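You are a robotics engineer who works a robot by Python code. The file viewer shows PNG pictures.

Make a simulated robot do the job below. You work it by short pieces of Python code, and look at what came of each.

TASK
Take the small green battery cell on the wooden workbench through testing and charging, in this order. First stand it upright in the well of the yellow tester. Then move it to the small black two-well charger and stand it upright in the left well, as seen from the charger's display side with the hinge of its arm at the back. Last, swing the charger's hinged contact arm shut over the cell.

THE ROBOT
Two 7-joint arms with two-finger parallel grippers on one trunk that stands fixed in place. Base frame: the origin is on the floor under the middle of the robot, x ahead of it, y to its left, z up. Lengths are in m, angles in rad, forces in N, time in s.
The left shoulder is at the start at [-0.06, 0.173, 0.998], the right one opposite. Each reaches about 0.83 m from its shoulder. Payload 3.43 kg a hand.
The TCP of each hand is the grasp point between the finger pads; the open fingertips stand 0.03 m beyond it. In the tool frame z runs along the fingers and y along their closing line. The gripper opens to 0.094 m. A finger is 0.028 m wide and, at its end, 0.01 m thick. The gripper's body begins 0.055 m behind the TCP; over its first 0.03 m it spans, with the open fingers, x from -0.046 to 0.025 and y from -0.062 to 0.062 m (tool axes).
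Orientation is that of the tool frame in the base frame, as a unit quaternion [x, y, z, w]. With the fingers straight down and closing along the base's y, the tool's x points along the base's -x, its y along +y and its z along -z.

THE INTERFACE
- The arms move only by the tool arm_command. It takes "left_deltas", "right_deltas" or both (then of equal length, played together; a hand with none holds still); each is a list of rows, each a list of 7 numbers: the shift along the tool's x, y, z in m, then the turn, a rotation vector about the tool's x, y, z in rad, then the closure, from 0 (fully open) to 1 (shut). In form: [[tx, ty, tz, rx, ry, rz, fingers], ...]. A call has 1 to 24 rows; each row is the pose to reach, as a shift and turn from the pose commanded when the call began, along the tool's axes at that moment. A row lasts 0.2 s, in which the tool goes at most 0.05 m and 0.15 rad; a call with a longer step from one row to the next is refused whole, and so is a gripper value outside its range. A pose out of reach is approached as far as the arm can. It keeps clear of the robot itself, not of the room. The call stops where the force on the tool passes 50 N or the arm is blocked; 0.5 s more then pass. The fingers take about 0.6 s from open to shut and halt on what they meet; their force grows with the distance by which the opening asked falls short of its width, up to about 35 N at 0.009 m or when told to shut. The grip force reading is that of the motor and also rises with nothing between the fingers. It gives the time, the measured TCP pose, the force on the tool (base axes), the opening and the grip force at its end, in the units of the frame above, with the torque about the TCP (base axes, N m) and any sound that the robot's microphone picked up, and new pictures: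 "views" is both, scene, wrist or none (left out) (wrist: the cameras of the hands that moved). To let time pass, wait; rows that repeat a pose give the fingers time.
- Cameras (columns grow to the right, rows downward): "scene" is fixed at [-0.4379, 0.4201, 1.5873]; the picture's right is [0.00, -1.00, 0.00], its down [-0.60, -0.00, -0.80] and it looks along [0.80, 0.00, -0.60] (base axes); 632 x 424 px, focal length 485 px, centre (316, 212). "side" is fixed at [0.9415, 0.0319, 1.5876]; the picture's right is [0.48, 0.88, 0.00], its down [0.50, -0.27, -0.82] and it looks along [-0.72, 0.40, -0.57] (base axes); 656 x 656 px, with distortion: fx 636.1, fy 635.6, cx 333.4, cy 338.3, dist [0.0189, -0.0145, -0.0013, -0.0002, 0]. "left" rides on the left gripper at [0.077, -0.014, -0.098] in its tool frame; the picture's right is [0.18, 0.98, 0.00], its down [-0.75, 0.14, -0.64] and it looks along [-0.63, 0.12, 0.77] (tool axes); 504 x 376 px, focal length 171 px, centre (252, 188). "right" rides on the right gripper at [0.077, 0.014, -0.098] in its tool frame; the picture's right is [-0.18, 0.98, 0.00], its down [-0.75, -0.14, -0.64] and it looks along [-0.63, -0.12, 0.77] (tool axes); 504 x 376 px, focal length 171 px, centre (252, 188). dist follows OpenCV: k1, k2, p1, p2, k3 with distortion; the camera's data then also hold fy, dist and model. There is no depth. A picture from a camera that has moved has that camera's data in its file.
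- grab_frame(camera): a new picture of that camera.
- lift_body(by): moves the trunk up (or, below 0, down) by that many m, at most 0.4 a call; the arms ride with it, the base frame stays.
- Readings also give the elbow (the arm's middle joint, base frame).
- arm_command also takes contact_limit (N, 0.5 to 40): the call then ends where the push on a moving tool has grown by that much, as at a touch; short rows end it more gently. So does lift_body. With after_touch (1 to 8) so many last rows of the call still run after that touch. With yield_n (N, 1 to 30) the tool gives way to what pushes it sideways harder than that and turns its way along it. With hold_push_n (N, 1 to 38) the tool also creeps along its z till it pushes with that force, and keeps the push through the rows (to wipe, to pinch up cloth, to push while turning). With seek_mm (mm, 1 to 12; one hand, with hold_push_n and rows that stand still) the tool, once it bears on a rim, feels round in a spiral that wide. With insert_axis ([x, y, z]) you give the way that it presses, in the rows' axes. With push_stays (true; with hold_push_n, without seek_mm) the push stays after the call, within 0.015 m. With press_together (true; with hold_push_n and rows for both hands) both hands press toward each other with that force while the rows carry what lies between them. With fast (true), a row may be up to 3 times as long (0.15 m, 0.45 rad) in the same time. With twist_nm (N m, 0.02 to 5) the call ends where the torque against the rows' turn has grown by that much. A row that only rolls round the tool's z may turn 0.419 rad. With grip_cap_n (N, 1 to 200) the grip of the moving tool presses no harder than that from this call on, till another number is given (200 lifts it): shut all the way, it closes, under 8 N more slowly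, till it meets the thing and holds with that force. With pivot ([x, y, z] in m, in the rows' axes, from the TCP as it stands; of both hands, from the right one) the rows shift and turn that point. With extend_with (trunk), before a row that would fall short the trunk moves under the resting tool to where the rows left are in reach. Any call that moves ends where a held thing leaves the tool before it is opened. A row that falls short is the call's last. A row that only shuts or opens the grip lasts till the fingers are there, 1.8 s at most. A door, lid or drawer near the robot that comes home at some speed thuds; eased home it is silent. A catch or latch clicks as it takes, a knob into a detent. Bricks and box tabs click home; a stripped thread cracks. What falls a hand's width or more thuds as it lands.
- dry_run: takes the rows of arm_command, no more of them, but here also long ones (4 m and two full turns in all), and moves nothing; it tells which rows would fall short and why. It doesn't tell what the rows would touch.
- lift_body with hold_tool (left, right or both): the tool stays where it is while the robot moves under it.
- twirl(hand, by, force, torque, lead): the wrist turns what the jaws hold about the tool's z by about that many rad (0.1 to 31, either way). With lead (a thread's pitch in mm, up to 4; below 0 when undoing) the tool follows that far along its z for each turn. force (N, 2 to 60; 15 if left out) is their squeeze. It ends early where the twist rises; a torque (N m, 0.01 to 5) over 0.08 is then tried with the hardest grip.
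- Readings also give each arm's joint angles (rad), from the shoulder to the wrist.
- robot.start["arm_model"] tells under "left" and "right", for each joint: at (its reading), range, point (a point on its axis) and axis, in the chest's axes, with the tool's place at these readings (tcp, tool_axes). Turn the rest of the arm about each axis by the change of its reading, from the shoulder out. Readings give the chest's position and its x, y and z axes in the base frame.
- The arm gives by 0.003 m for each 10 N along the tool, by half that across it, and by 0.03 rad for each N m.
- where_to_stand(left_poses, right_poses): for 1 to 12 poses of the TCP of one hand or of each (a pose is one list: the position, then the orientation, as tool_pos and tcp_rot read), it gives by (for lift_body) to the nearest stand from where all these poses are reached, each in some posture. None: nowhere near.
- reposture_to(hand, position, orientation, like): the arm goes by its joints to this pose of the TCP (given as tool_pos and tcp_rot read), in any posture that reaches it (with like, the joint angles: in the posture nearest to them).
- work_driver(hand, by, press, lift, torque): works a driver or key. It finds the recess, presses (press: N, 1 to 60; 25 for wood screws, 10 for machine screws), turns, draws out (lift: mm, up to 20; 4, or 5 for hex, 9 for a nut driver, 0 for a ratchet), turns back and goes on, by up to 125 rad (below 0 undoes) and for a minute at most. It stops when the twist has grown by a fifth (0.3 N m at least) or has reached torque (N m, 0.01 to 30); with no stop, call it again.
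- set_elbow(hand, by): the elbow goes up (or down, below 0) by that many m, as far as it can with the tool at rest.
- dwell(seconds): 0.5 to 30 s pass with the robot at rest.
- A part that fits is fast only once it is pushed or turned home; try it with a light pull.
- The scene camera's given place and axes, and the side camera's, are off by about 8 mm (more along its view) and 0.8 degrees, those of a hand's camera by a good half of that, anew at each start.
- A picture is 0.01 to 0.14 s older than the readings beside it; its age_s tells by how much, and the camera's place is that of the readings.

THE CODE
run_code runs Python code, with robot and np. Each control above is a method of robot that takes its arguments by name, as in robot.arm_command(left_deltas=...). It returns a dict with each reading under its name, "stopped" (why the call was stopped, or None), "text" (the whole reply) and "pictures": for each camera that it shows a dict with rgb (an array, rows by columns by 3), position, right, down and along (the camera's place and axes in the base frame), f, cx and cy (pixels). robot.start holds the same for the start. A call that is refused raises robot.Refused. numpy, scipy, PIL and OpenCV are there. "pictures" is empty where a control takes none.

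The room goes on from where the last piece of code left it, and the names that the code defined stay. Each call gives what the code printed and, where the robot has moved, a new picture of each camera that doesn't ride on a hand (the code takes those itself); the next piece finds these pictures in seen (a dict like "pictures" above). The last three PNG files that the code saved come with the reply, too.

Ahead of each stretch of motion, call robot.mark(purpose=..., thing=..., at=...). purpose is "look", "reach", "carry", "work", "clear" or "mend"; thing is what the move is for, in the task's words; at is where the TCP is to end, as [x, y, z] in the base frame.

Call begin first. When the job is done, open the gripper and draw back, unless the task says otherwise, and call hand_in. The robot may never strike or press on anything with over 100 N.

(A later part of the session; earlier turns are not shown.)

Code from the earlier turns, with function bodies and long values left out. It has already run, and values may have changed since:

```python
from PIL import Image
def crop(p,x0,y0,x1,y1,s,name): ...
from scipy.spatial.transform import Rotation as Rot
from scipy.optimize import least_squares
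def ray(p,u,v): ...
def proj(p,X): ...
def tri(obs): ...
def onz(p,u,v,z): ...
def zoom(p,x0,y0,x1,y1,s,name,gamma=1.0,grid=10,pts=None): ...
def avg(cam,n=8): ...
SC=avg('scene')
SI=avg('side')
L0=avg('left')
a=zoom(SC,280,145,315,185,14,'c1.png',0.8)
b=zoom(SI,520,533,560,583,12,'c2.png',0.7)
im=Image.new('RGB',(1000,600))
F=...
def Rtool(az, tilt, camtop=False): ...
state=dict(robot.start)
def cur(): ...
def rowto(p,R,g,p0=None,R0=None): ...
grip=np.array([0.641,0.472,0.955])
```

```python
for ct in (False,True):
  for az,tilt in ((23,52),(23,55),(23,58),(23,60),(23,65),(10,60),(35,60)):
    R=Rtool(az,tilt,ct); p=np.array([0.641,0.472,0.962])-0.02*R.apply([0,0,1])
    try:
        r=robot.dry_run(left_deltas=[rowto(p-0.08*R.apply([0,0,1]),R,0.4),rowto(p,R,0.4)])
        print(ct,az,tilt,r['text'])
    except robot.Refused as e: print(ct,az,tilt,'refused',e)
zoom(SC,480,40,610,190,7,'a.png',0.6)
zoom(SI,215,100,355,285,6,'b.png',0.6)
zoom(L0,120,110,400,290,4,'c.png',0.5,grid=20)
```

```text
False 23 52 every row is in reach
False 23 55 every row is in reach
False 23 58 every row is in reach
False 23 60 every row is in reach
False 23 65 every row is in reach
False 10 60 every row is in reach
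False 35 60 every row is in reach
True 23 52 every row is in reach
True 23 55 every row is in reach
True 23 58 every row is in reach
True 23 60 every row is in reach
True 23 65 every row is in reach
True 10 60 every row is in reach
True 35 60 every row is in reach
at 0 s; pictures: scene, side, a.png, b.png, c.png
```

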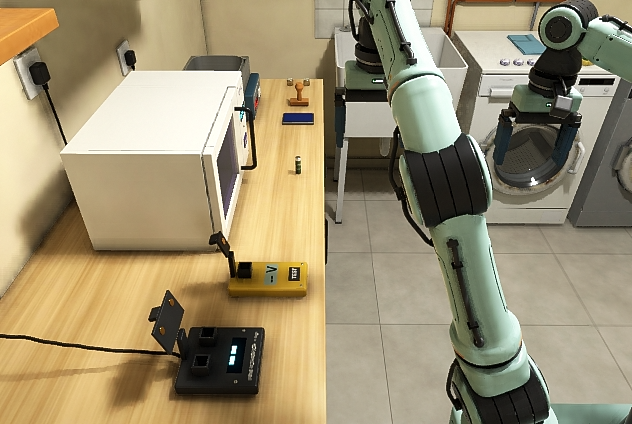

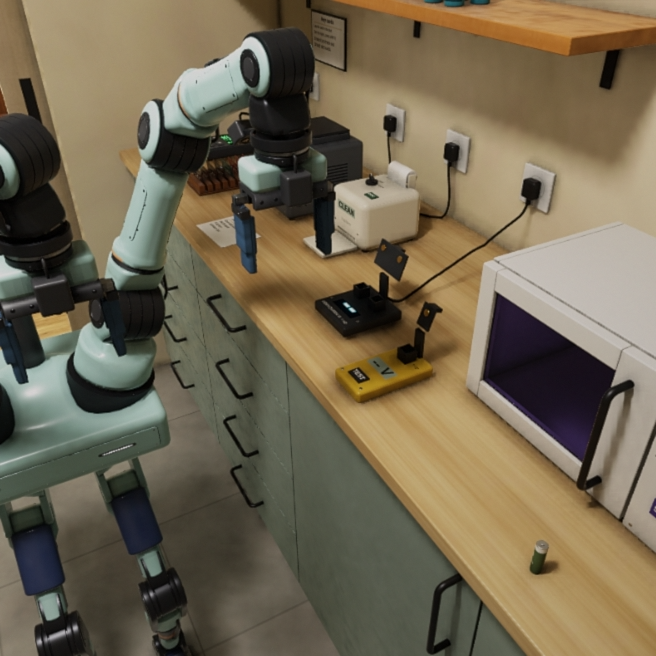

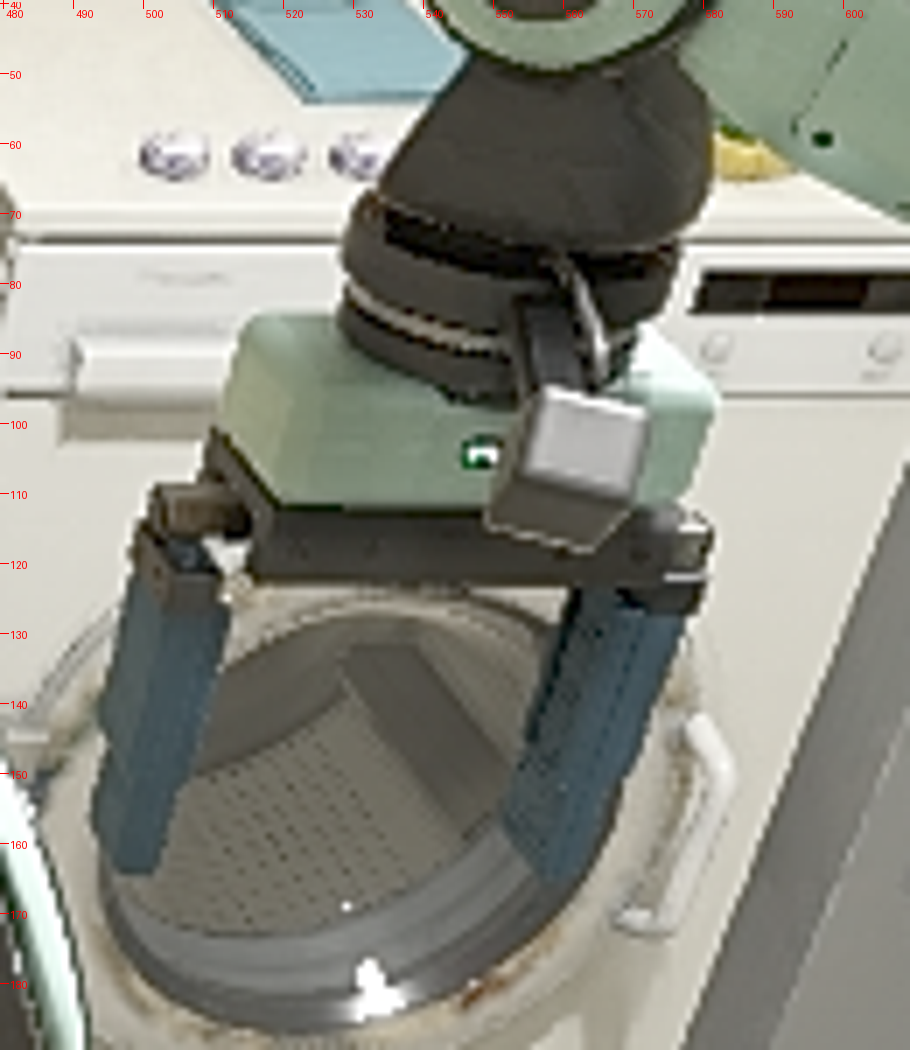

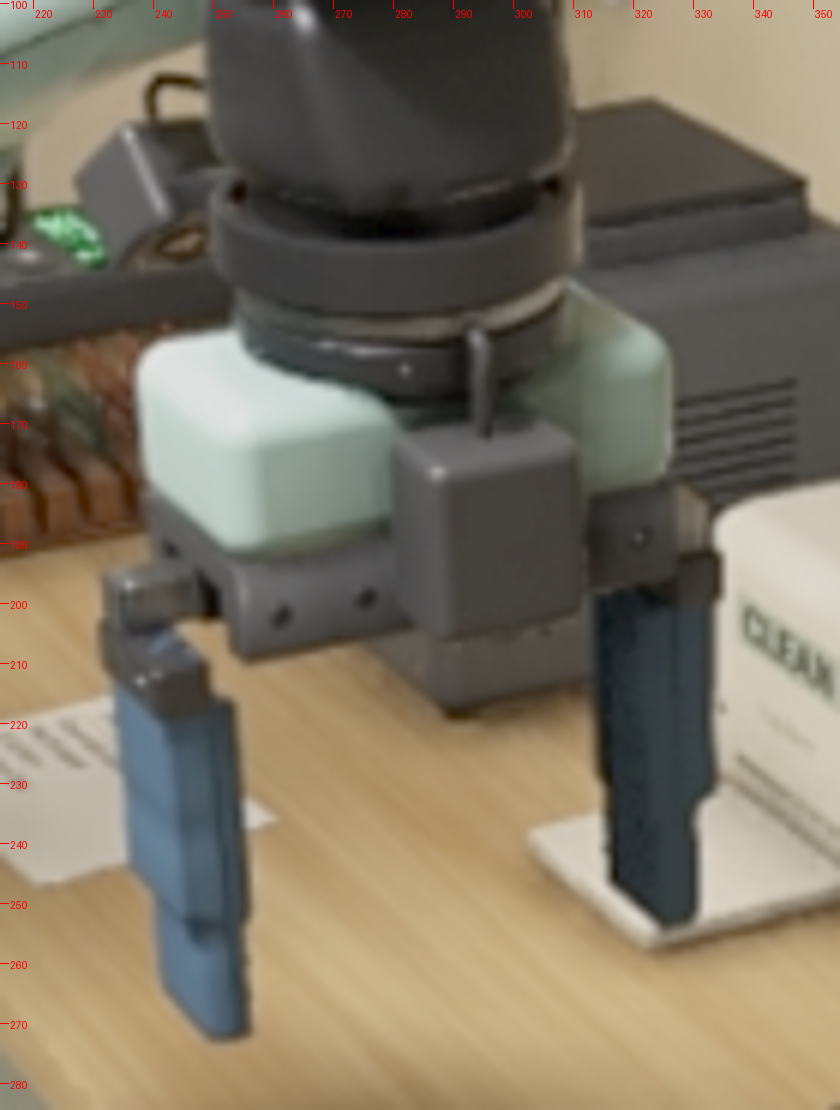

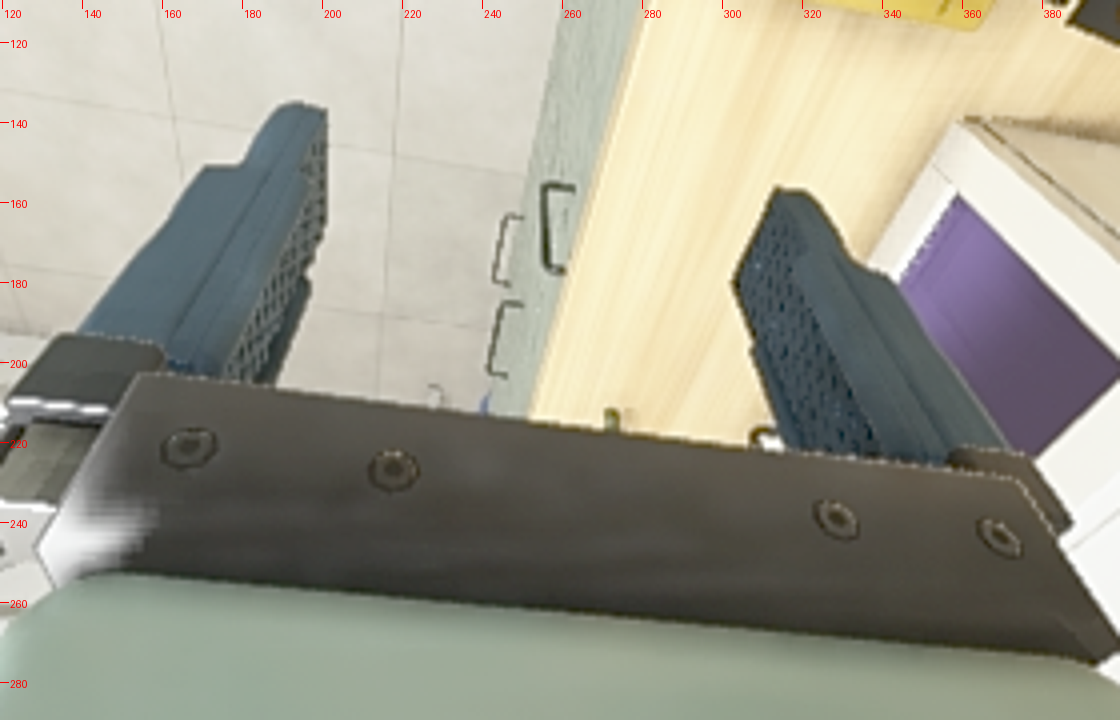

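```python
from scipy.spatial.transform import Slerp, RotationSpline
from scipy.interpolate import CubicSpline, PchipInterpolator
cmd={'p':np.array(state['left_tool_pos']),'R':Rot.from_quat(state['left_tcp_rot']),'g':0.0}
def clos(w): return float(np.clip(1-w/0.094,0,1))
def plan(wps,vmax=0.04,wmax=0.12,nmin=3,ease=True):
    # smooth path through waypoints (p,R,g) from the commanded pose
    ps=[cmd['p']]+[np.array(w[0],float) for w in wps]; Rs=[cmd['R']]+[w[1] for w in wps]; gs=[cmd['g']]+[w[2] for w in wps]
    d=[max(np.linalg.norm(ps[i+1]-ps[i])/vmax,(Rs[i].inv()*Rs[i+1]).magnitude()/wmax,1e-3) for i in range(len(wps))]
    t=np.r_[0,np.cumsum(d)]
    P=PchipInterpolator(t,np.array(ps)); G=PchipInterpolator(t,gs)
    RV=PchipInterpolator(t,np.array([(Rs[0].inv()*R).as_rotvec() for R in Rs]))
    n=max(nmin,int(np.ceil(t[-1]*(1.3 if ease else 1))))
    while True:
        s=np.arange(1,n+1)/n
        if ease: s=0.35*s+0.65*(s*s*(3-2*s))
        out=[(P(x*t[-1]),Rs[0]*Rot.from_rotvec(RV(x*t[-1])),float(np.clip(G(x*t[-1]),0,1))) for x in s]
        q=[(ps[0],Rs[0],0)]+out
        if all(np.linalg.norm(q[i+1][0]-q[i][0])<0.049 and (q[i][1].inv()*q[i+1][1]).magnitude()<0.147 for i in range(n)): return out
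        n+=1
def rows_of(path): return [rowto(p,R,g,cmd['p'],cmd['R']) for p,R,g in path]
views=[('start',L0,cmd['p'].copy(),cmd['R'])]
def run(path,**kw):
    global state
    r=robot.arm_command(left_deltas=rows_of(path),**kw); state=r
    if r['stopped']: cmd['p'],cmd['R']=cur()
    else: cmd['p'],cmd['R']=np.array(path[-1][0]),path[-1][1]
    cmd['g']=path[-1][2]
    print('\n'.join(l for l in r['text'].split('\n') if not l.startswith('right_')))
    p,R=cur(); print('err',(p-cmd['p'])*1000,'mm',np.degrees((R*cmd['R'].inv()).as_rotvec()),'deg')
    return r
def look(name,n=6):
    w=avg('left',n); p,R=cur(); views.append((name,w,p,R)); return w
TILT=55; GZ=0.018
def tcp_for(G,R,back=0): return np.array(G)-(GZ+back)*R.apply([0,0,1])
Rp=Rtool(23,TILT); Gp=np.array([0.641,0.472,0.964])
for azt,azc in ((90,90),(70,90),(60,80)):
    Rt=Rtool(azt,TILT); Rc=Rtool(azc,TILT); Gt=np.array([0.235,0.559,0.987]); Gc=np.array([0.021,0.599,0.99]); up=np.array([0,0,1.])
    W=[(tcp_for(Gp,Rp,0.06),Rp),(tcp_for(Gp,Rp),Rp),(tcp_for(Gp+[-0.03,-0.01,0.06],Rp),Rp),(tcp_for(Gt+[0,-0.04,0.05],Rt),Rt),(tcp_for(Gt,Rt),Rt),(tcp_for(Gt+0.04*up,Rt),Rt),
       (tcp_for(Gc+[0,-0.02,0.04],Rc),Rc),(tcp_for(Gc,Rc),Rc),(np.array([0.048,0.6,1.12]),Rtool(90,20)),(np.array([0.048,0.69,1.06]),Rtool(90,0)),(np.array([0.048,0.6,1.03]),Rtool(90,0))]
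    print(azt,azc,robot.dry_run(left_deltas=[rowto(p,R,0.5) for p,R in W])['text'])
for tl in (42,45,48,50):
    R=Rtool(23,tl); print(tl,robot.dry_run(left_deltas=[rowto(tcp_for(Gp,R,0.06),R,0.4),rowto(tcp_for(Gp,R),R,0.4)])['text'])
p,R=cur()
print(proj(L0,p+R.apply([[0.014,-0.047,0.03],[0.014,0.047,0.03],[-0.014,0.047,0.03],[-0.014,-0.047,0.03]])))
```

```text
90 90 every row is in reach
70 90 every row is in reach
60 80 every row is in reach
42 every row is in reach
45 every row is in reach
48 every row is in reach
50 every row is in reach
[[196.0575 136.8252]
 [308.8686 156.3532]
 [297.2828 181.8233]
 [196.7794 166.4289]]
at 0 s; pictures: scene, side
```

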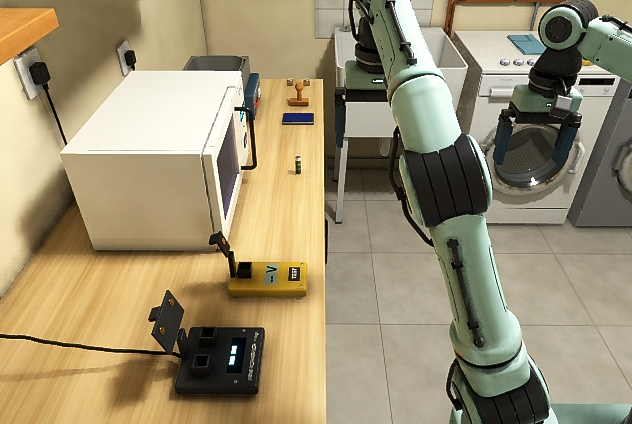

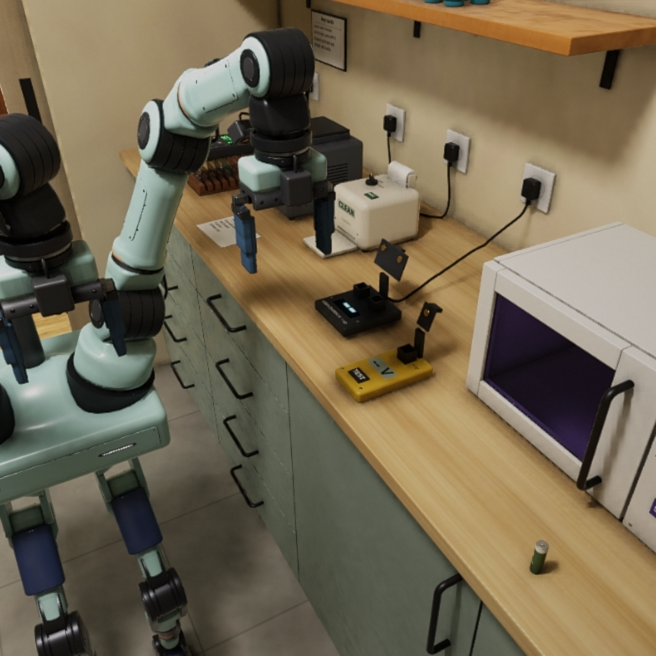

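```python
TILT=50; GZ=0.017
Rp=Rtool(23,TILT); Gp=np.array([0.640,0.472,0.965])
pre=tcp_for(Gp,Rp,0.055)
robot.mark(purpose='reach',thing='green battery cell',at=[float(x) for x in tcp_for(Gp,Rp)])
path=plan([(pre,Rp,clos(0.045))])
print(len(path))
r=run(path)
W1=look('pre')
zoom(W1,0,0,504,376,2,'a.png',0.7,grid=50)
zoom(W1,180,80,340,220,7,'b.png',0.6)
```

```text
14
time: 3.6
left_tool_pos: [0.5897, 0.45, 1.0148]
left_tcp_rot: [-0.181, 0.888, 0.083, 0.415]
left_force: [-0.3, 0.0, 0.8]
left_ft_torque: [0.0, 0.01, -0.02]
left_opening: 0.045
left_gripper_force: 0.1
left_joint angles: [0.215, 0.536, -0.079, 1.082, -0.52, 0.431, 0.33]
left_elbow: [0.1649, 0.304, 1.1966]
left joints allow a turn about the tool's z of: [3.665, -3.491]
trunk travel left (down, up): [-0.275, 0.06]
chest position: [-0.0885, -0.0003, 1.0015]
chest axes: [[0.9891, 0.0, -0.1472], [0.0, 1.0, 0.0], [0.1472, 0.0, 0.9891]]
err [ 0.4706 -0.4491  3.5193] mm [-0.1236 -0.1225 -0.034 ] deg
at 4 s; pictures: scene, side, a.png, b.png
```

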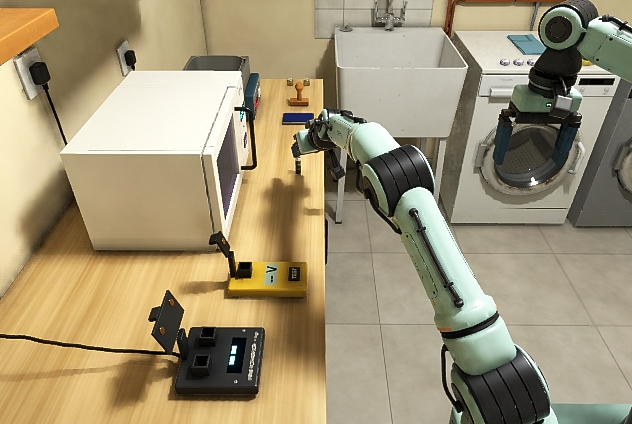

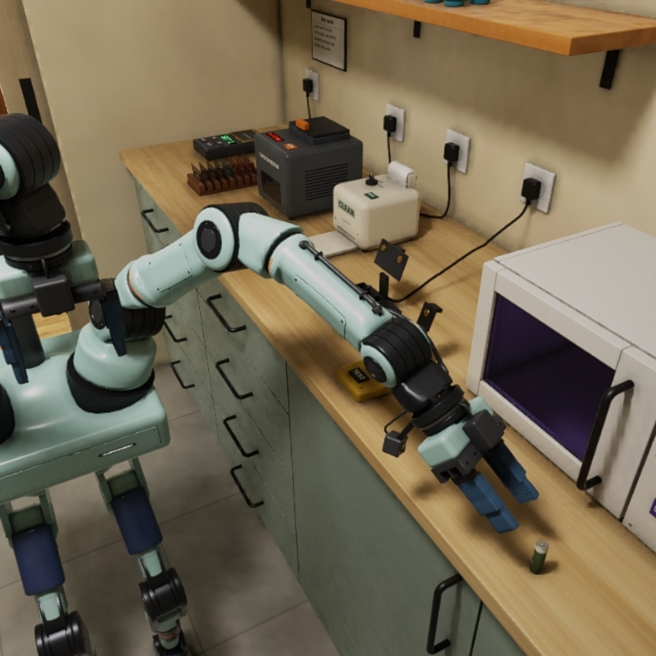

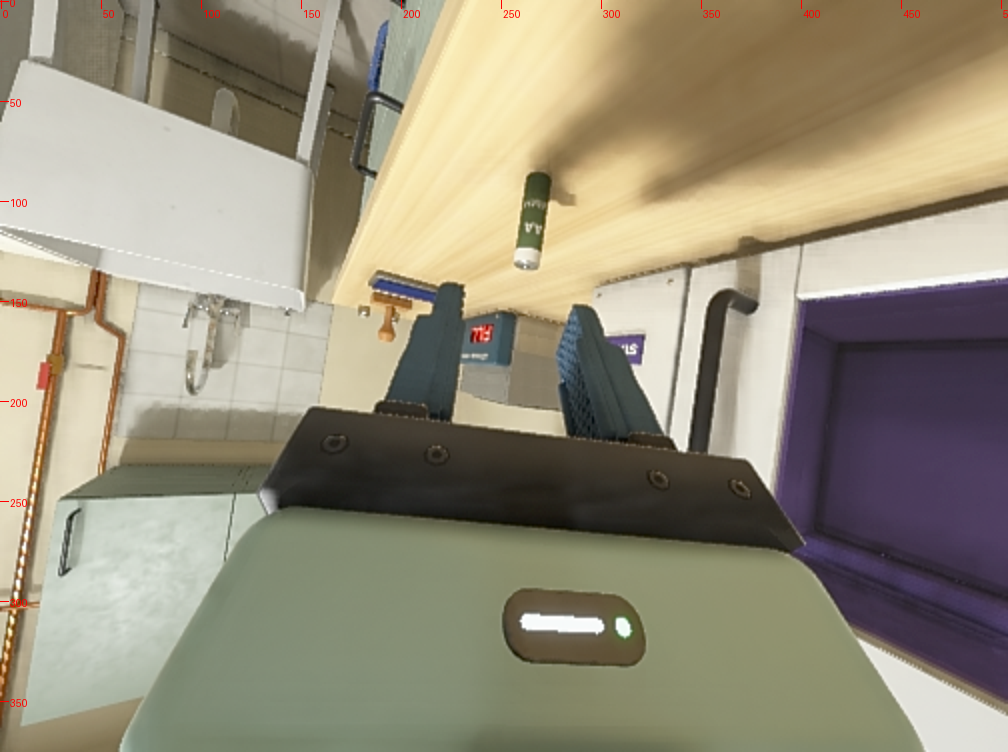

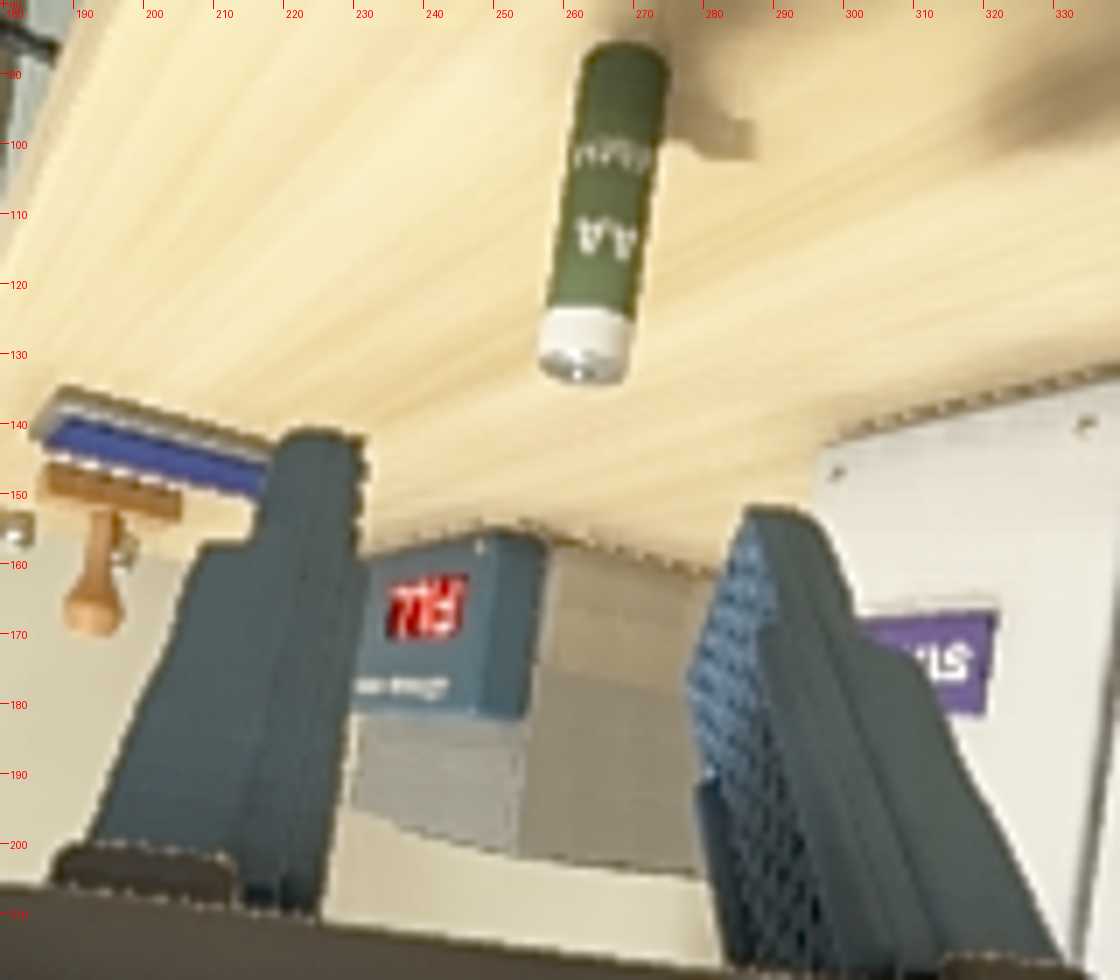

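```python
SI1=avg('side'); SC1=avg('scene')
print({a:b for a,b in W1.items() if a!='rgb'})
def toolpose_from_cam(w):
    # tool pose implied by the camera's given pose
    Rc=Rot.from_matrix(np.stack([w['right'],w['down'],w['along']],1))
    R=Rc*RCT.inv(); return np.array(w['position'])-R.apply(PCT),R
p0=np.array(robot.start['left_tool_pos']);R0=Rot.from_quat(robot.start['left_tcp_rot'])
RCT=R0.inv()*Rot.from_matrix(np.stack([L0['right'],L0['down'],L0['along']],1)); PCT=R0.inv().apply(L0['position']-p0)
print(RCT.as_matrix().T,PCT)
p,R=toolpose_from_cam(W1); print(p,R.as_quat(),cmd['p'],cmd['R'].as_quat())
pc,Rc_=cur();print(Rc_.inv().apply(W1['position']-pc),(Rc_.inv()*Rot.from_matrix(np.stack([W1['right'],W1['down'],W1['along']],1))).as_matrix().T)
zoom(SI1,470,460,570,585,9,'a.png',0.6)
zoom(SC1,275,70,360,185,9,'b.png',0.7)
zoom(W1,165,120,255,190,12,'c.png',0.7)
```

```text
{'position': array([0.4806, 0.3882, 1.017 ]), 'right': array([-0.4935,  0.8577, -0.1437]), 'down': array([-0.0642,  0.1288,  0.9896]), 'along': array([ 0.8674,  0.4976, -0.0085]), 'f': 171.0, 'cx': 252.0, 'cy': 188.0, 'age_s': 0.024}
[[ 0.1843  0.9829  0.001 ]
 [-0.7513  0.1415 -0.6446]
 [-0.6337  0.1181  0.7645]] [ 0.0771 -0.014  -0.0987]
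[0.5903 0.45   1.0123] [-0.1817  0.8884  0.0833  0.4133] [0.5892 0.4504 1.0113] [-0.1807  0.8881  0.0843  0.4141]
[ 0.0783 -0.0143 -0.0969] [[ 0.1849  0.9828 -0.0013]
 [-0.7534  0.1409 -0.6423]
 [-0.631   0.1198  0.7665]]
at 4 s; pictures: a.png, b.png, c.png
```

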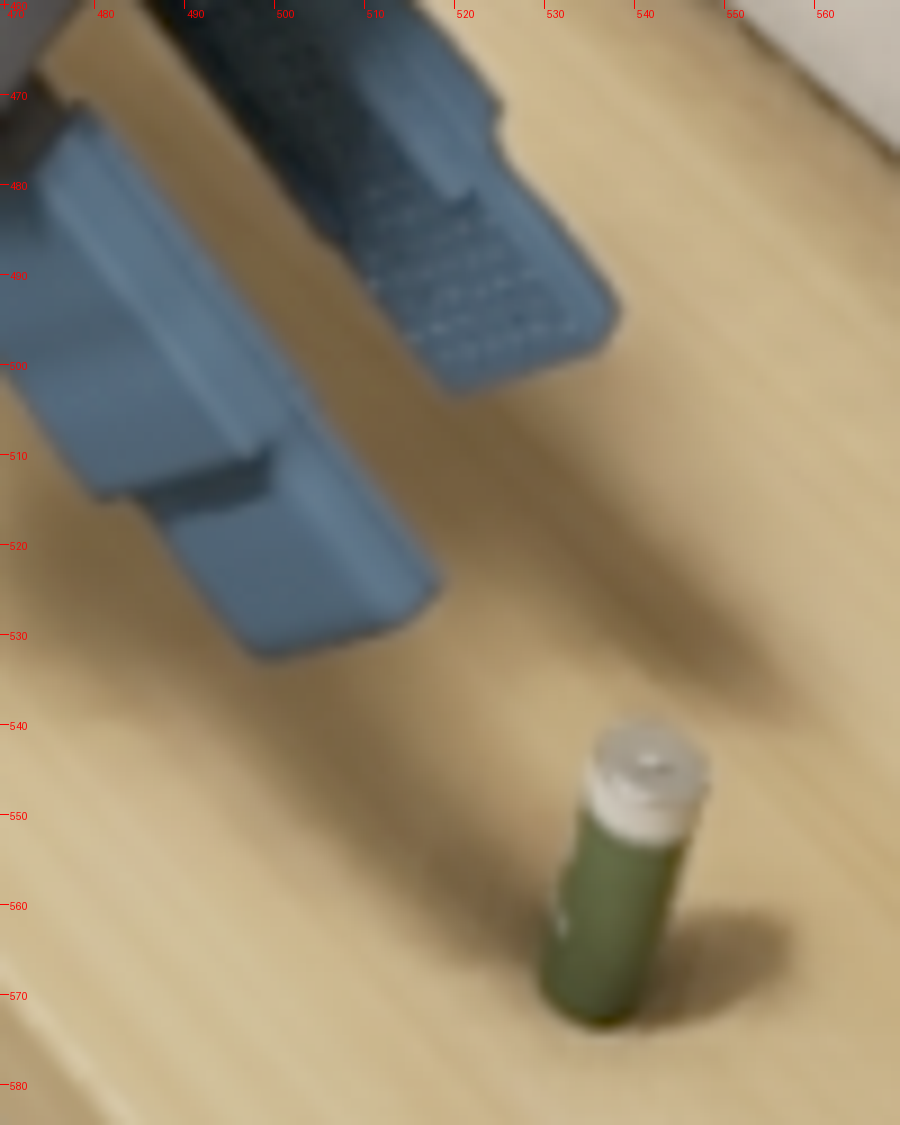

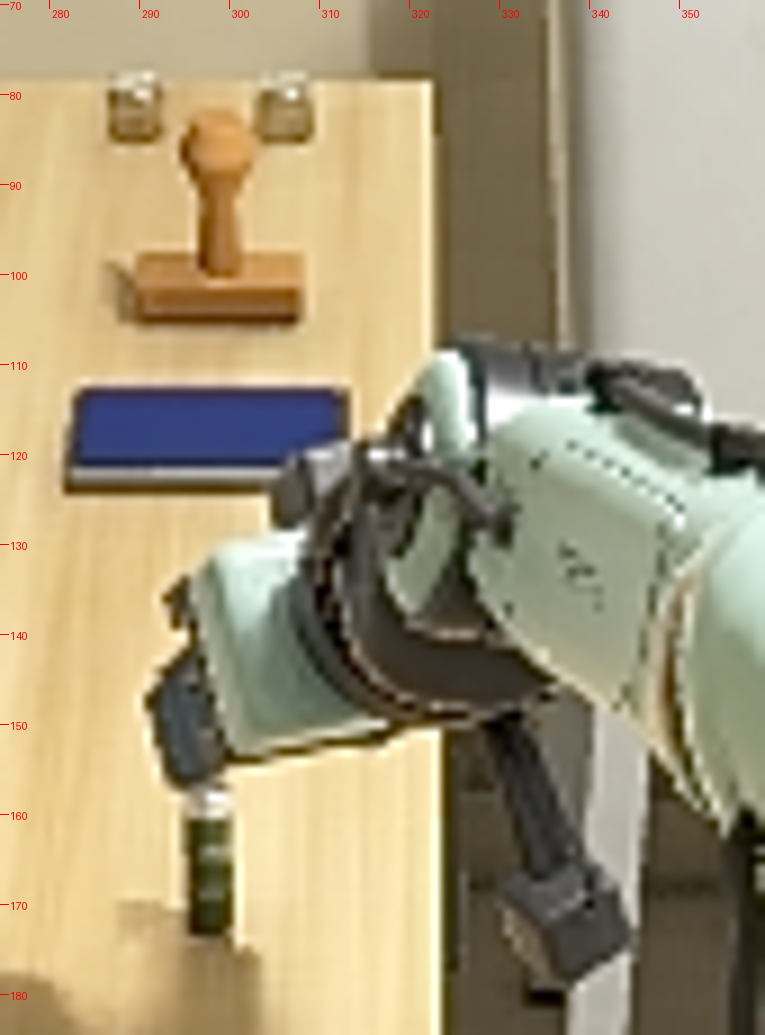

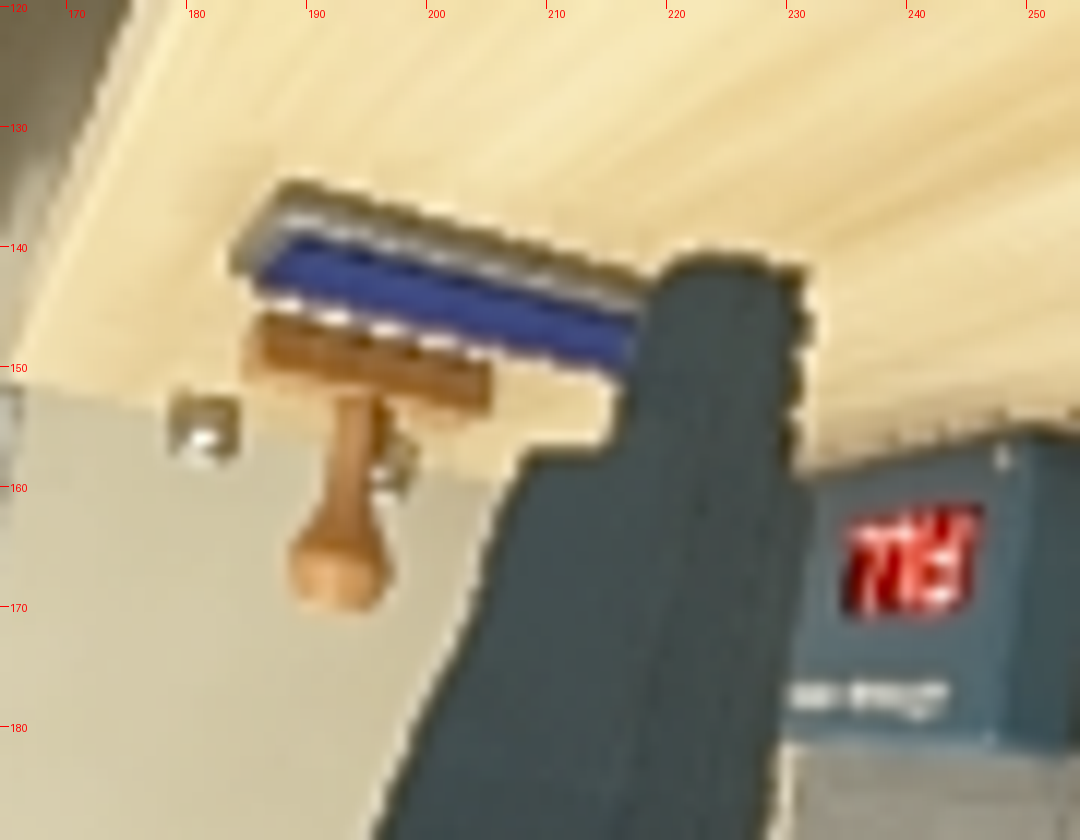

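```python
M=np.array([[0.1852,0.9827,0.0],[-0.7534,0.1413,-0.6422],[-0.631,0.1197,0.7665]]).T
RCT=Rot.from_matrix(M); PCT=np.array([0.0769,-0.0143,-0.0985])
CAM={'SC':SC,'SI':SI,'L0':L0,'W1':W1}
TP={'L0':toolpose_from_cam(L0),'W1':toolpose_from_cam(W1),'R0':(np.array(robot.start['right_tool_pos']),Rot.from_quat(robot.start['right_tcp_rot']))}
print(TP['L0'][0],TP['W1'][0])
def corr(p,d):
    Rm=np.stack([p['right'],p['down'],p['along']],1)
    q=dict(p); q['position']=np.array(p['position'])+Rm@d[:3]
    Rn=Rm@Rot.from_rotvec(d[3:]).as_matrix(); q['right'],q['down'],q['along']=Rn.T; return q
OBS={}
for k,o in F.items():
    OBS[k]=[({id(SC):'SC',id(SI):'SI',id(L0):'L0'}[id(p)],u,v) for p,u,v in o]
OBS['cell_top']+=[('W1',262.8,132.0)]; OBS['cell_bot']+=[('W1',268.8,88.7)]
OBS['stamp']=[('SC',298.7,85.8),('W1',192.8,166.5)]
OBS['padnear']=[('SC',313.5,124),('W1',188,134.6)]
OBS['standR']=[('SC',306,82),('W1',181.5,155.3)]
OBS['corner']=[('SC',322.7,78.3),('W1',165.3,151.3)]
OBS['mwscrew']=[('SI',629.8,524),('W1',334.5,140.2)]
# finger obs: cam, toolpose, opening, sx, sy, outer, u, v
FO=[('L0','L0',0.0938,1,-1,0,201,137),('L0','L0',0.0938,1,1,0,313.5,156.3),('L0','L0',0.0938,-1,1,0,302.7,180),
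('W1','W1',0.045,1,-1,0,231.5,142),('W1','W1',0.045,1,1,0,286,151.8),('W1','W1',0.045,-1,1,0,277.3,176.5),
('SI','W1',0.045,1,1,0,519.7,503.9),('SI','W1',0.045,-1,1,0,536.2,498.7),('SI','W1',0.045,-1,1,1,538.8,494.2),
('SI','W1',0.045,-1,-1,0,518.8,524.2),('SI','W1',0.045,-1,-1,1,515.3,528.9),('SI','W1',0.045,1,-1,1,497.8,533.2),
('SI','L0',0.0938,1,-1,1,241.5,263.7),('SI','L0',0.0938,-1,-1,1,249.5,272.8),('SI','L0',0.0938,-1,-1,0,256.2,272.3),
('SI','L0',0.0938,1,1,0,316.5,245.8),('SI','L0',0.0938,-1,1,0,324.5,254.2),('SI','L0',0.0938,-1,1,1,330.7,253.2),
('SC','R0',0.0938,-1,1,1,493.8,156.7),('SC','R0',0.0938,1,1,1,495.6,164.2),('SC','R0',0.0938,1,1,0,501.6,164.2),
('SC','R0',0.0938,-1,-1,0,550.9,157.4),('SC','R0',0.0938,1,-1,0,557.4,165.9),('SC','R0',0.0938,1,-1,1,561,165.9)]
def BA(verbose=True,extra=None):
    names=list(OBS)
    X0=[tri([(CAM[c],u,v) for c,u,v in OBS[k]])[0] for k in names]
    x0=np.r_[np.zeros(18),0.012,0.03,0.008,np.ravel(X0)]
    def cams(x): return {k:corr(p,x[0:6] if k=='SC' else x[6:12] if k=='SI' else x[12:18]) for k,p in CAM.items()}
    def res(x,lab=None):
        C=cams(x); r=[]
        r+=list(x[0:3]/0.006)+list(x[3:6]/0.01)+list(x[6:9]/0.006)+list(x[9:12]/0.01)+list(x[12:15]/0.003)+list(x[15:18]/0.006)
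        hw,zt,th=x[18:21]; r+=[(hw-0.0125)/0.002,(zt-0.03)/0.001,(th-0.009)/0.002]
        X=x[21:].reshape(-1,3)
        for k,Xk in zip(names,X):
            for c,u,v in OBS[k]:
                e=proj(C[c],Xk)[0]-[u,v]; r+=list(e/0.4)
                if lab is not None: lab.append((k,c,e))
        for c,t,o,sx,sy,out,u,v in FO:
            p,R=TP[t]; e=proj(C[c],p+R.apply([sx*hw,sy*(o/2+out*th),zt]))[0]-[u,v]; r+=list(e/(0.6 if c==t else 1.0))
            if lab is not None: lab.append((('f',t,sx,sy,out),c,e))
        if extra: r+=extra(dict(zip(names,X)))
        return np.array(r)
    s=least_squares(res,x0,loss='soft_l1',f_scale=1.5,x_scale=0.001)
    lab=[];res(s.x,lab)
    cov=np.linalg.inv(s.jac.T@s.jac); sd=np.sqrt(np.diag(cov))
    X=dict(zip(names,s.x[21:].reshape(-1,3))); SD=dict(zip(names,sd[21:].reshape(-1,3)))
    if verbose:
        print('cost',s.cost,'\nSC',s.x[:6],'\nSI',s.x[6:12],'\nW',s.x[12:18],sd[12:18],'\nfinger',s.x[18:21])
        for k in names: print(k,X[k],(SD[k]*1000).round(1))
        for l in lab:
            if np.linalg.norm(l[2])>0.9: print('  res',l[0],l[1],l[2].round(1))
    return s.x,X,cams(s.x)
def ex(X): return [(X['cell_top'][0]-X['cell_bot'][0])/0.0002,(X['cell_top'][1]-X['cell_bot'][1])/0.0002,(X['t_screw+'][2]-X['t_screw-'][2])/0.0003,(X['c_screw+'][2]-X['c_screw-'][2])/0.0003,(X['padnear'][2]-X['cell_bot'][2])/0.001,(X['corner'][2]-X['cell_bot'][2])/0.001]
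xs,X,C=BA(extra=ex)
```

```text
[0.2679 0.3351 1.2296] [0.59   0.4501 1.0127]
cost 21.4415500879106 
SC [ 0.0034  0.002  -0.0125 -0.0043 -0.0083 -0.0041] 
SI [ 0.0035 -0.      0.0079 -0.0055 -0.0048  0.0036] 
W [-0.0045  0.0015  0.0007  0.0021  0.0029  0.0034] [0.0004 0.0008 0.001  0.0026 0.0025 0.003 ] 
finger [0.013  0.0298 0.0096]
t_screw+ [0.2624 0.4542 0.9331] [0.9 0.9 1.5]
t_screw- [0.2034 0.4539 0.9331] [0.9 0.9 1.6]
t_contact [0.2331 0.5964 1.016 ] [1.  1.1 1.6]
t_test [0.2325 0.4683 0.9339] [0.9 0.9 1.6]
t_disp [0.232  0.5138 0.9323] [1.  1.1 1.7]
t_well [0.2332 0.5622 0.9544] [1.2 1.2 1.7]
c_con- [0.0152 0.6497 1.027 ] [1.5 1.5 2.2]
c_con+ [0.0709 0.6499 1.0271] [1.4 1.4 2.1]
c_screw- [-0.0062  0.5476  0.9344] [1.4 1.4 2.1]
c_screw+ [0.0931 0.5483 0.9344] [1.3 1.3 2.1]
c_well- [0.0159 0.6024 0.9547] [1.4 1.4 2.3]
c_well+ [0.0709 0.6023 0.9562] [1.4 1.4 2.1]
c_pt- [-0.0003  0.6582  1.0383] [1.6 1.6 2.3]
c_pt+ [0.0872 0.6579 1.0384] [1.4 1.4 2. ]
c_pb+ [0.0873 0.6399 0.9909] [1.4 1.4 2.1]
c_pb- [-0.0006  0.6404  0.9911] [1.5 1.5 2.3]
c_post [0.0432 0.6353 0.9847] [1.4 1.4 2.2]
cell_top [0.6381 0.4774 0.9568] [0.9 0.6 0.8]
cell_bot [0.6382 0.4775 0.9102] [0.9 0.6 0.9]
stamp [1.0763 0.491  0.9699] [7.  1.7 2.1]
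padnear [0.9188 0.4411 0.9104] [4.5 1.3 1.3]
standR [1.2353 0.471  0.9198] [10.7  2.   3.2]
corner [1.2943 0.4119 0.9102] [8.2 1.8 1.3]
mwscrew [0.6538 0.6178 0.9253] [1.  1.2 1. ]
  res ('f', 'W1', 1, -1, 1) SI [ 1. -0.]
  res ('f', 'L0', -1, -1, 0) SI [ 0.8 -1.1]
  res ('f', 'L0', 1, 1, 0) SI [-1.9  0.4]
  res ('f', 'R0', -1, 1, 1) SC [-1.1  0.5]
  res ('f', 'R0', 1, 1, 1) SC [1.3 0.6]
  res ('f', 'R0', 1, 1, 0) SC [0.9 0.6]
  res ('f', 'R0', 1, -1, 0) SC [-0.8 -0.9]
  res ('f', 'R0', 1, -1, 1) SC [ 1.1 -0.8]
at 4 s; pictures: none, as the robot has not moved
```

```python
Gp=np.array([0.6382,0.4775,0.954])
robot.mark(purpose='reach',thing='green battery cell',at=[float(x) for x in tcp_for(Gp,Rp)])
path=plan([(tcp_for(Gp,Rp,0.028),Rp,clos(0.04)),(tcp_for(Gp,Rp),Rp,clos(0.034))],vmax=0.015)
r=run(path)
W2=look('grasp'); SI2=avg('side')
CAM['W2']=W2; TP['W2']=toolpose_from_cam(W2); print(TP['W2'][0],cmd['p'])
Wc=corr(W2,xs[12:18])
pts=proj(Wc,[X['cell_top'],X['cell_bot']])
print(pts)
zoom(W2,200,80,320,200,9,'a.png',0.6,pts=pts)
zoom(SI2,490,490,580,590,10,'b.png',0.6)
```

```text
time: 5.4
left_tool_pos: [0.6274, 0.4738, 0.9668]
left_tcp_rot: [-0.181, 0.888, 0.083, 0.414]
left_force: [0.1, -0.2, 0.9]
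left_ft_torque: [-0.01, 0.01, -0.01]
left_opening: 0.0341
left_gripper_force: 0.0
left_joint angles: [0.305, 0.771, 0.007, 0.77, -0.459, 0.49, 0.211]
left_elbow: [0.2004, 0.3157, 1.1294]
left joints allow a turn about the tool's z of: [3.491, -3.316]
trunk travel left (down, up): [-0.275, 0.06]
chest position: [-0.0887, -0.0003, 1.0015]
chest axes: [[0.9891, 0.0, -0.1471], [0.0, 1.0, 0.0], [0.1471, 0.0, 0.9891]]
err [1.1875 1.3884 1.8726] mm [-0.1444 -0.0208 -0.0243] deg
[0.6284 0.4745 0.9671] [0.6262 0.4724 0.9649]
[[255.8812 169.0546]
 [264.0848 111.0123]]
at 5 s; pictures: scene, side, a.png, b.png
```

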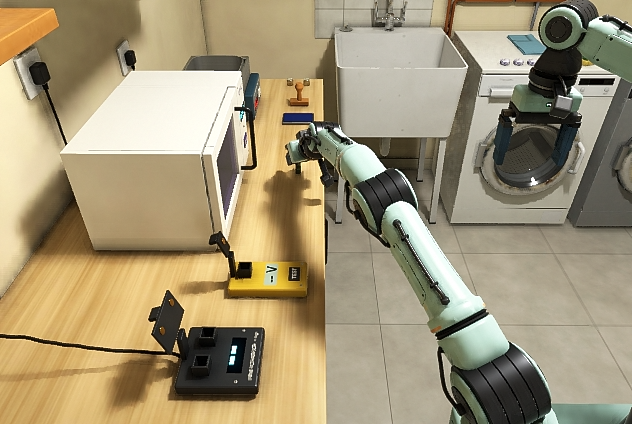

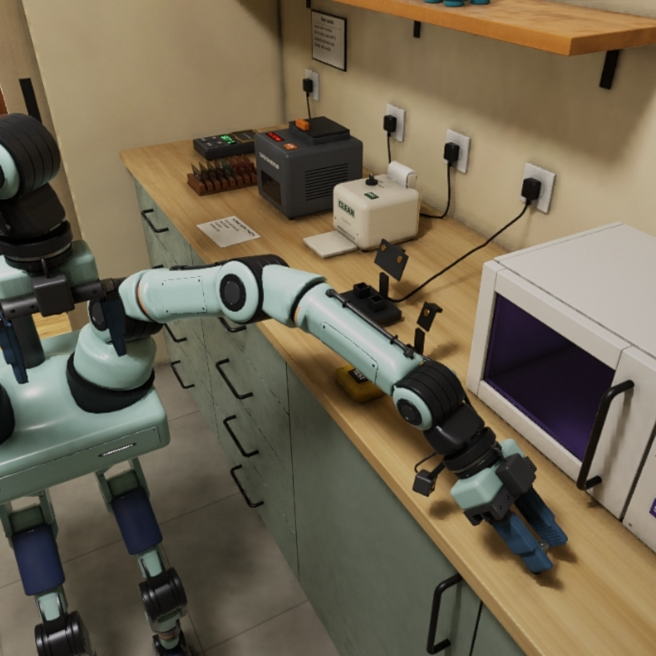

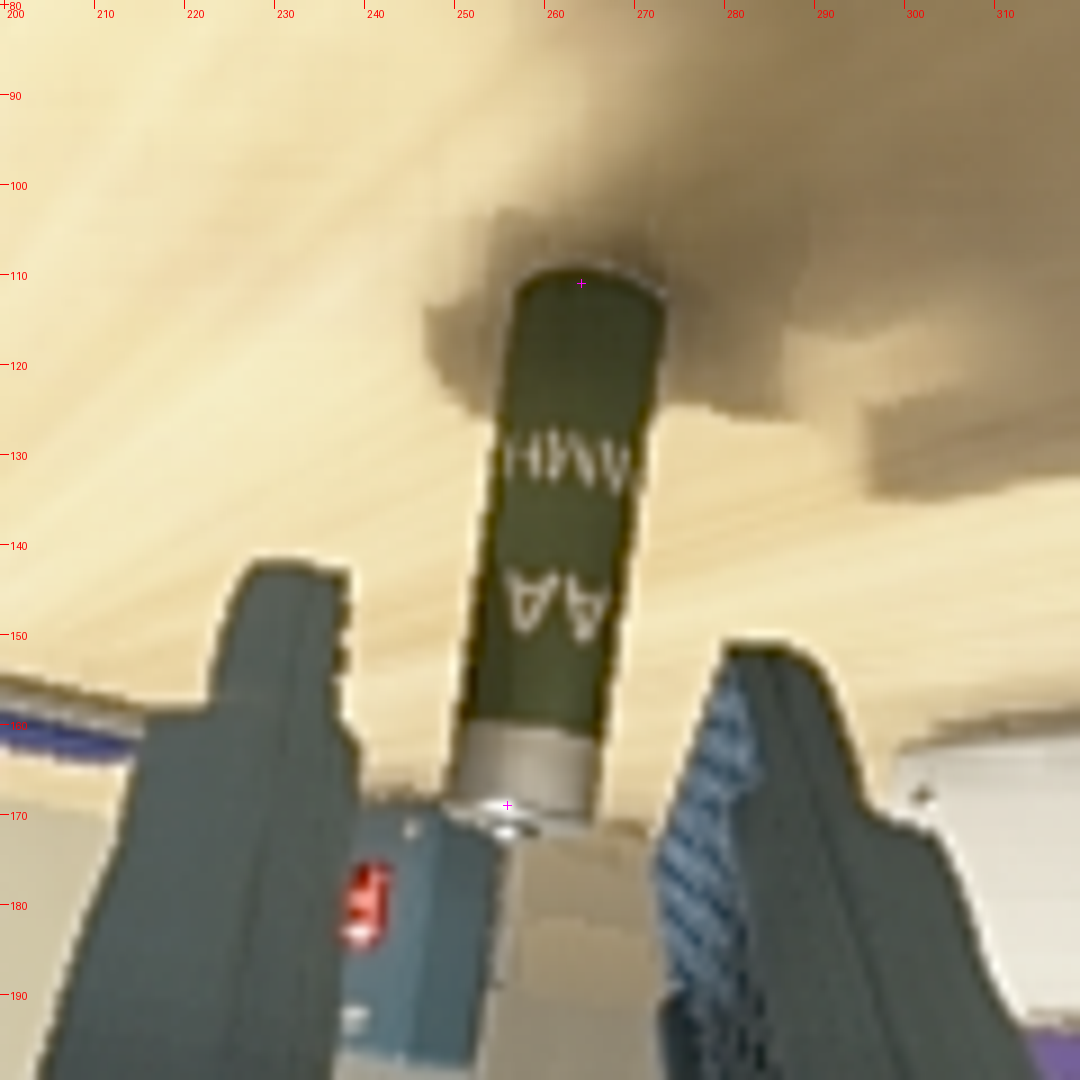

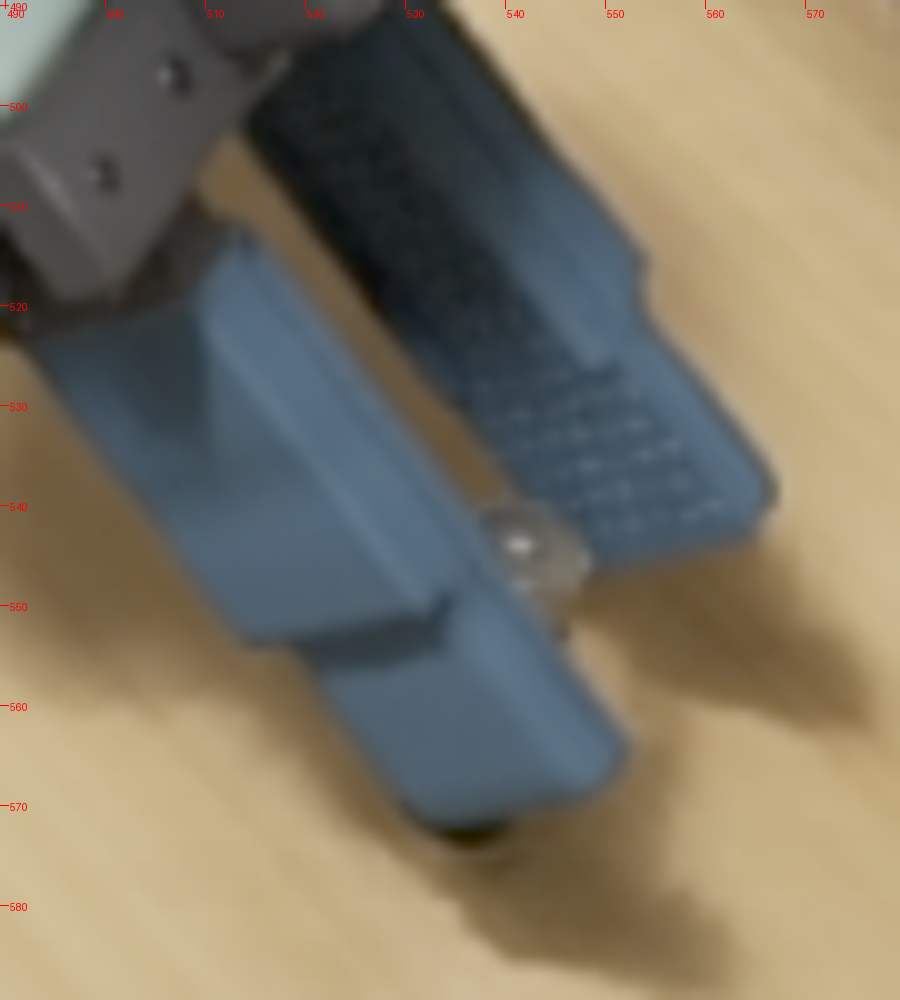

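```python
OBS['cell_top']+=[('W2',257.1,169.9)]; OBS['cell_bot']+=[('W2',265.0,112.3)]
OBS['mwscrew2']=[('W1',298.7,146.8),('W2',302,167.8)]
FO+=[('W2','W2',0.0341,1,-1,0,238.2,143),('W2','W2',0.0341,1,1,0,279.8,151.2),('W2','W2',0.0341,-1,1,0,272,175.5),
('SI','W2',0.0341,1,1,0,549,546.7),('SI','W2',0.0341,-1,1,0,565,543.3),('SI','W2',0.0341,-1,1,1,567.5,538.5),('SI','W2',0.0341,-1,-1,0,552.7,564.3),('SI','W2',0.0341,-1,-1,1,549.3,569),('SI','W2',0.0341,1,-1,1,532,572)]
xs,X,C=BA(extra=ex,verbose=False)
print(xs[12:21],X['cell_top'],X['cell_bot'])
p,R=TP['W2']; ct=R.inv().apply(X['cell_top']-p); print('cell top in tool',ct)
dy=float(np.clip(ct[1],-0.002,0.002))
pg=cmd['p']+Rp.apply([0,dy,0])+[0,0,-0.001]
robot.mark(purpose='reach',thing='green battery cell',at=[float(x) for x in pg])
r=run([(pg,Rp,clos(0.027)),(pg,Rp,clos(0.02)),(pg,Rp,clos(0.012)),(pg,Rp,1.0)])
W3=look('held'); SI3=avg('side')
CAM['W3']=W3; TP['W3']=toolpose_from_cam(W3); print(TP['W3'][0],cmd['p'])
zoom(W3,200,80,320,200,9,'a.png',0.6)
```

```text
[-0.005   0.0009  0.0013 -0.0007  0.0054  0.0055  0.0129  0.0301  0.0097] [0.6384 0.4784 0.9569] [0.6385 0.4784 0.9106]
cell top in tool [ 0.0009 -0.0003  0.0148]
time: 6.7
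left_tool_pos: [0.6268, 0.4723, 0.9659]
left_tcp_rot: [-0.181, 0.888, 0.083, 0.414]
left_force: [1.2, 0.2, 0.0]
left_mean force: [-0.01, 0.02, 0.09]
left_ft_torque: [0.01, -0.01, -0.03]
left_opening: 0.0129
left_gripper_force: 31.0
left_joint angles: [0.304, 0.77, 0.003, 0.775, -0.461, 0.487, 0.216]
left_elbow: [0.2007, 0.3149, 1.1295]
left joints allow a turn about the tool's z of: [3.491, -3.316]
trunk travel left (down, up): [-0.275, 0.06]
chest position: [-0.0886, -0.0003, 1.0015]
chest axes: [[0.9891, 0.0, -0.1472], [0.0, 1.0, 0.0], [0.1472, 0.0, 0.9891]]
err [0.463  0.1817 1.9726] mm [-0.1444 -0.0208 -0.0243] deg
[0.6277 0.4736 0.9666] [0.6263 0.4721 0.9639]
at 7 s; pictures: scene, side, a.png
```

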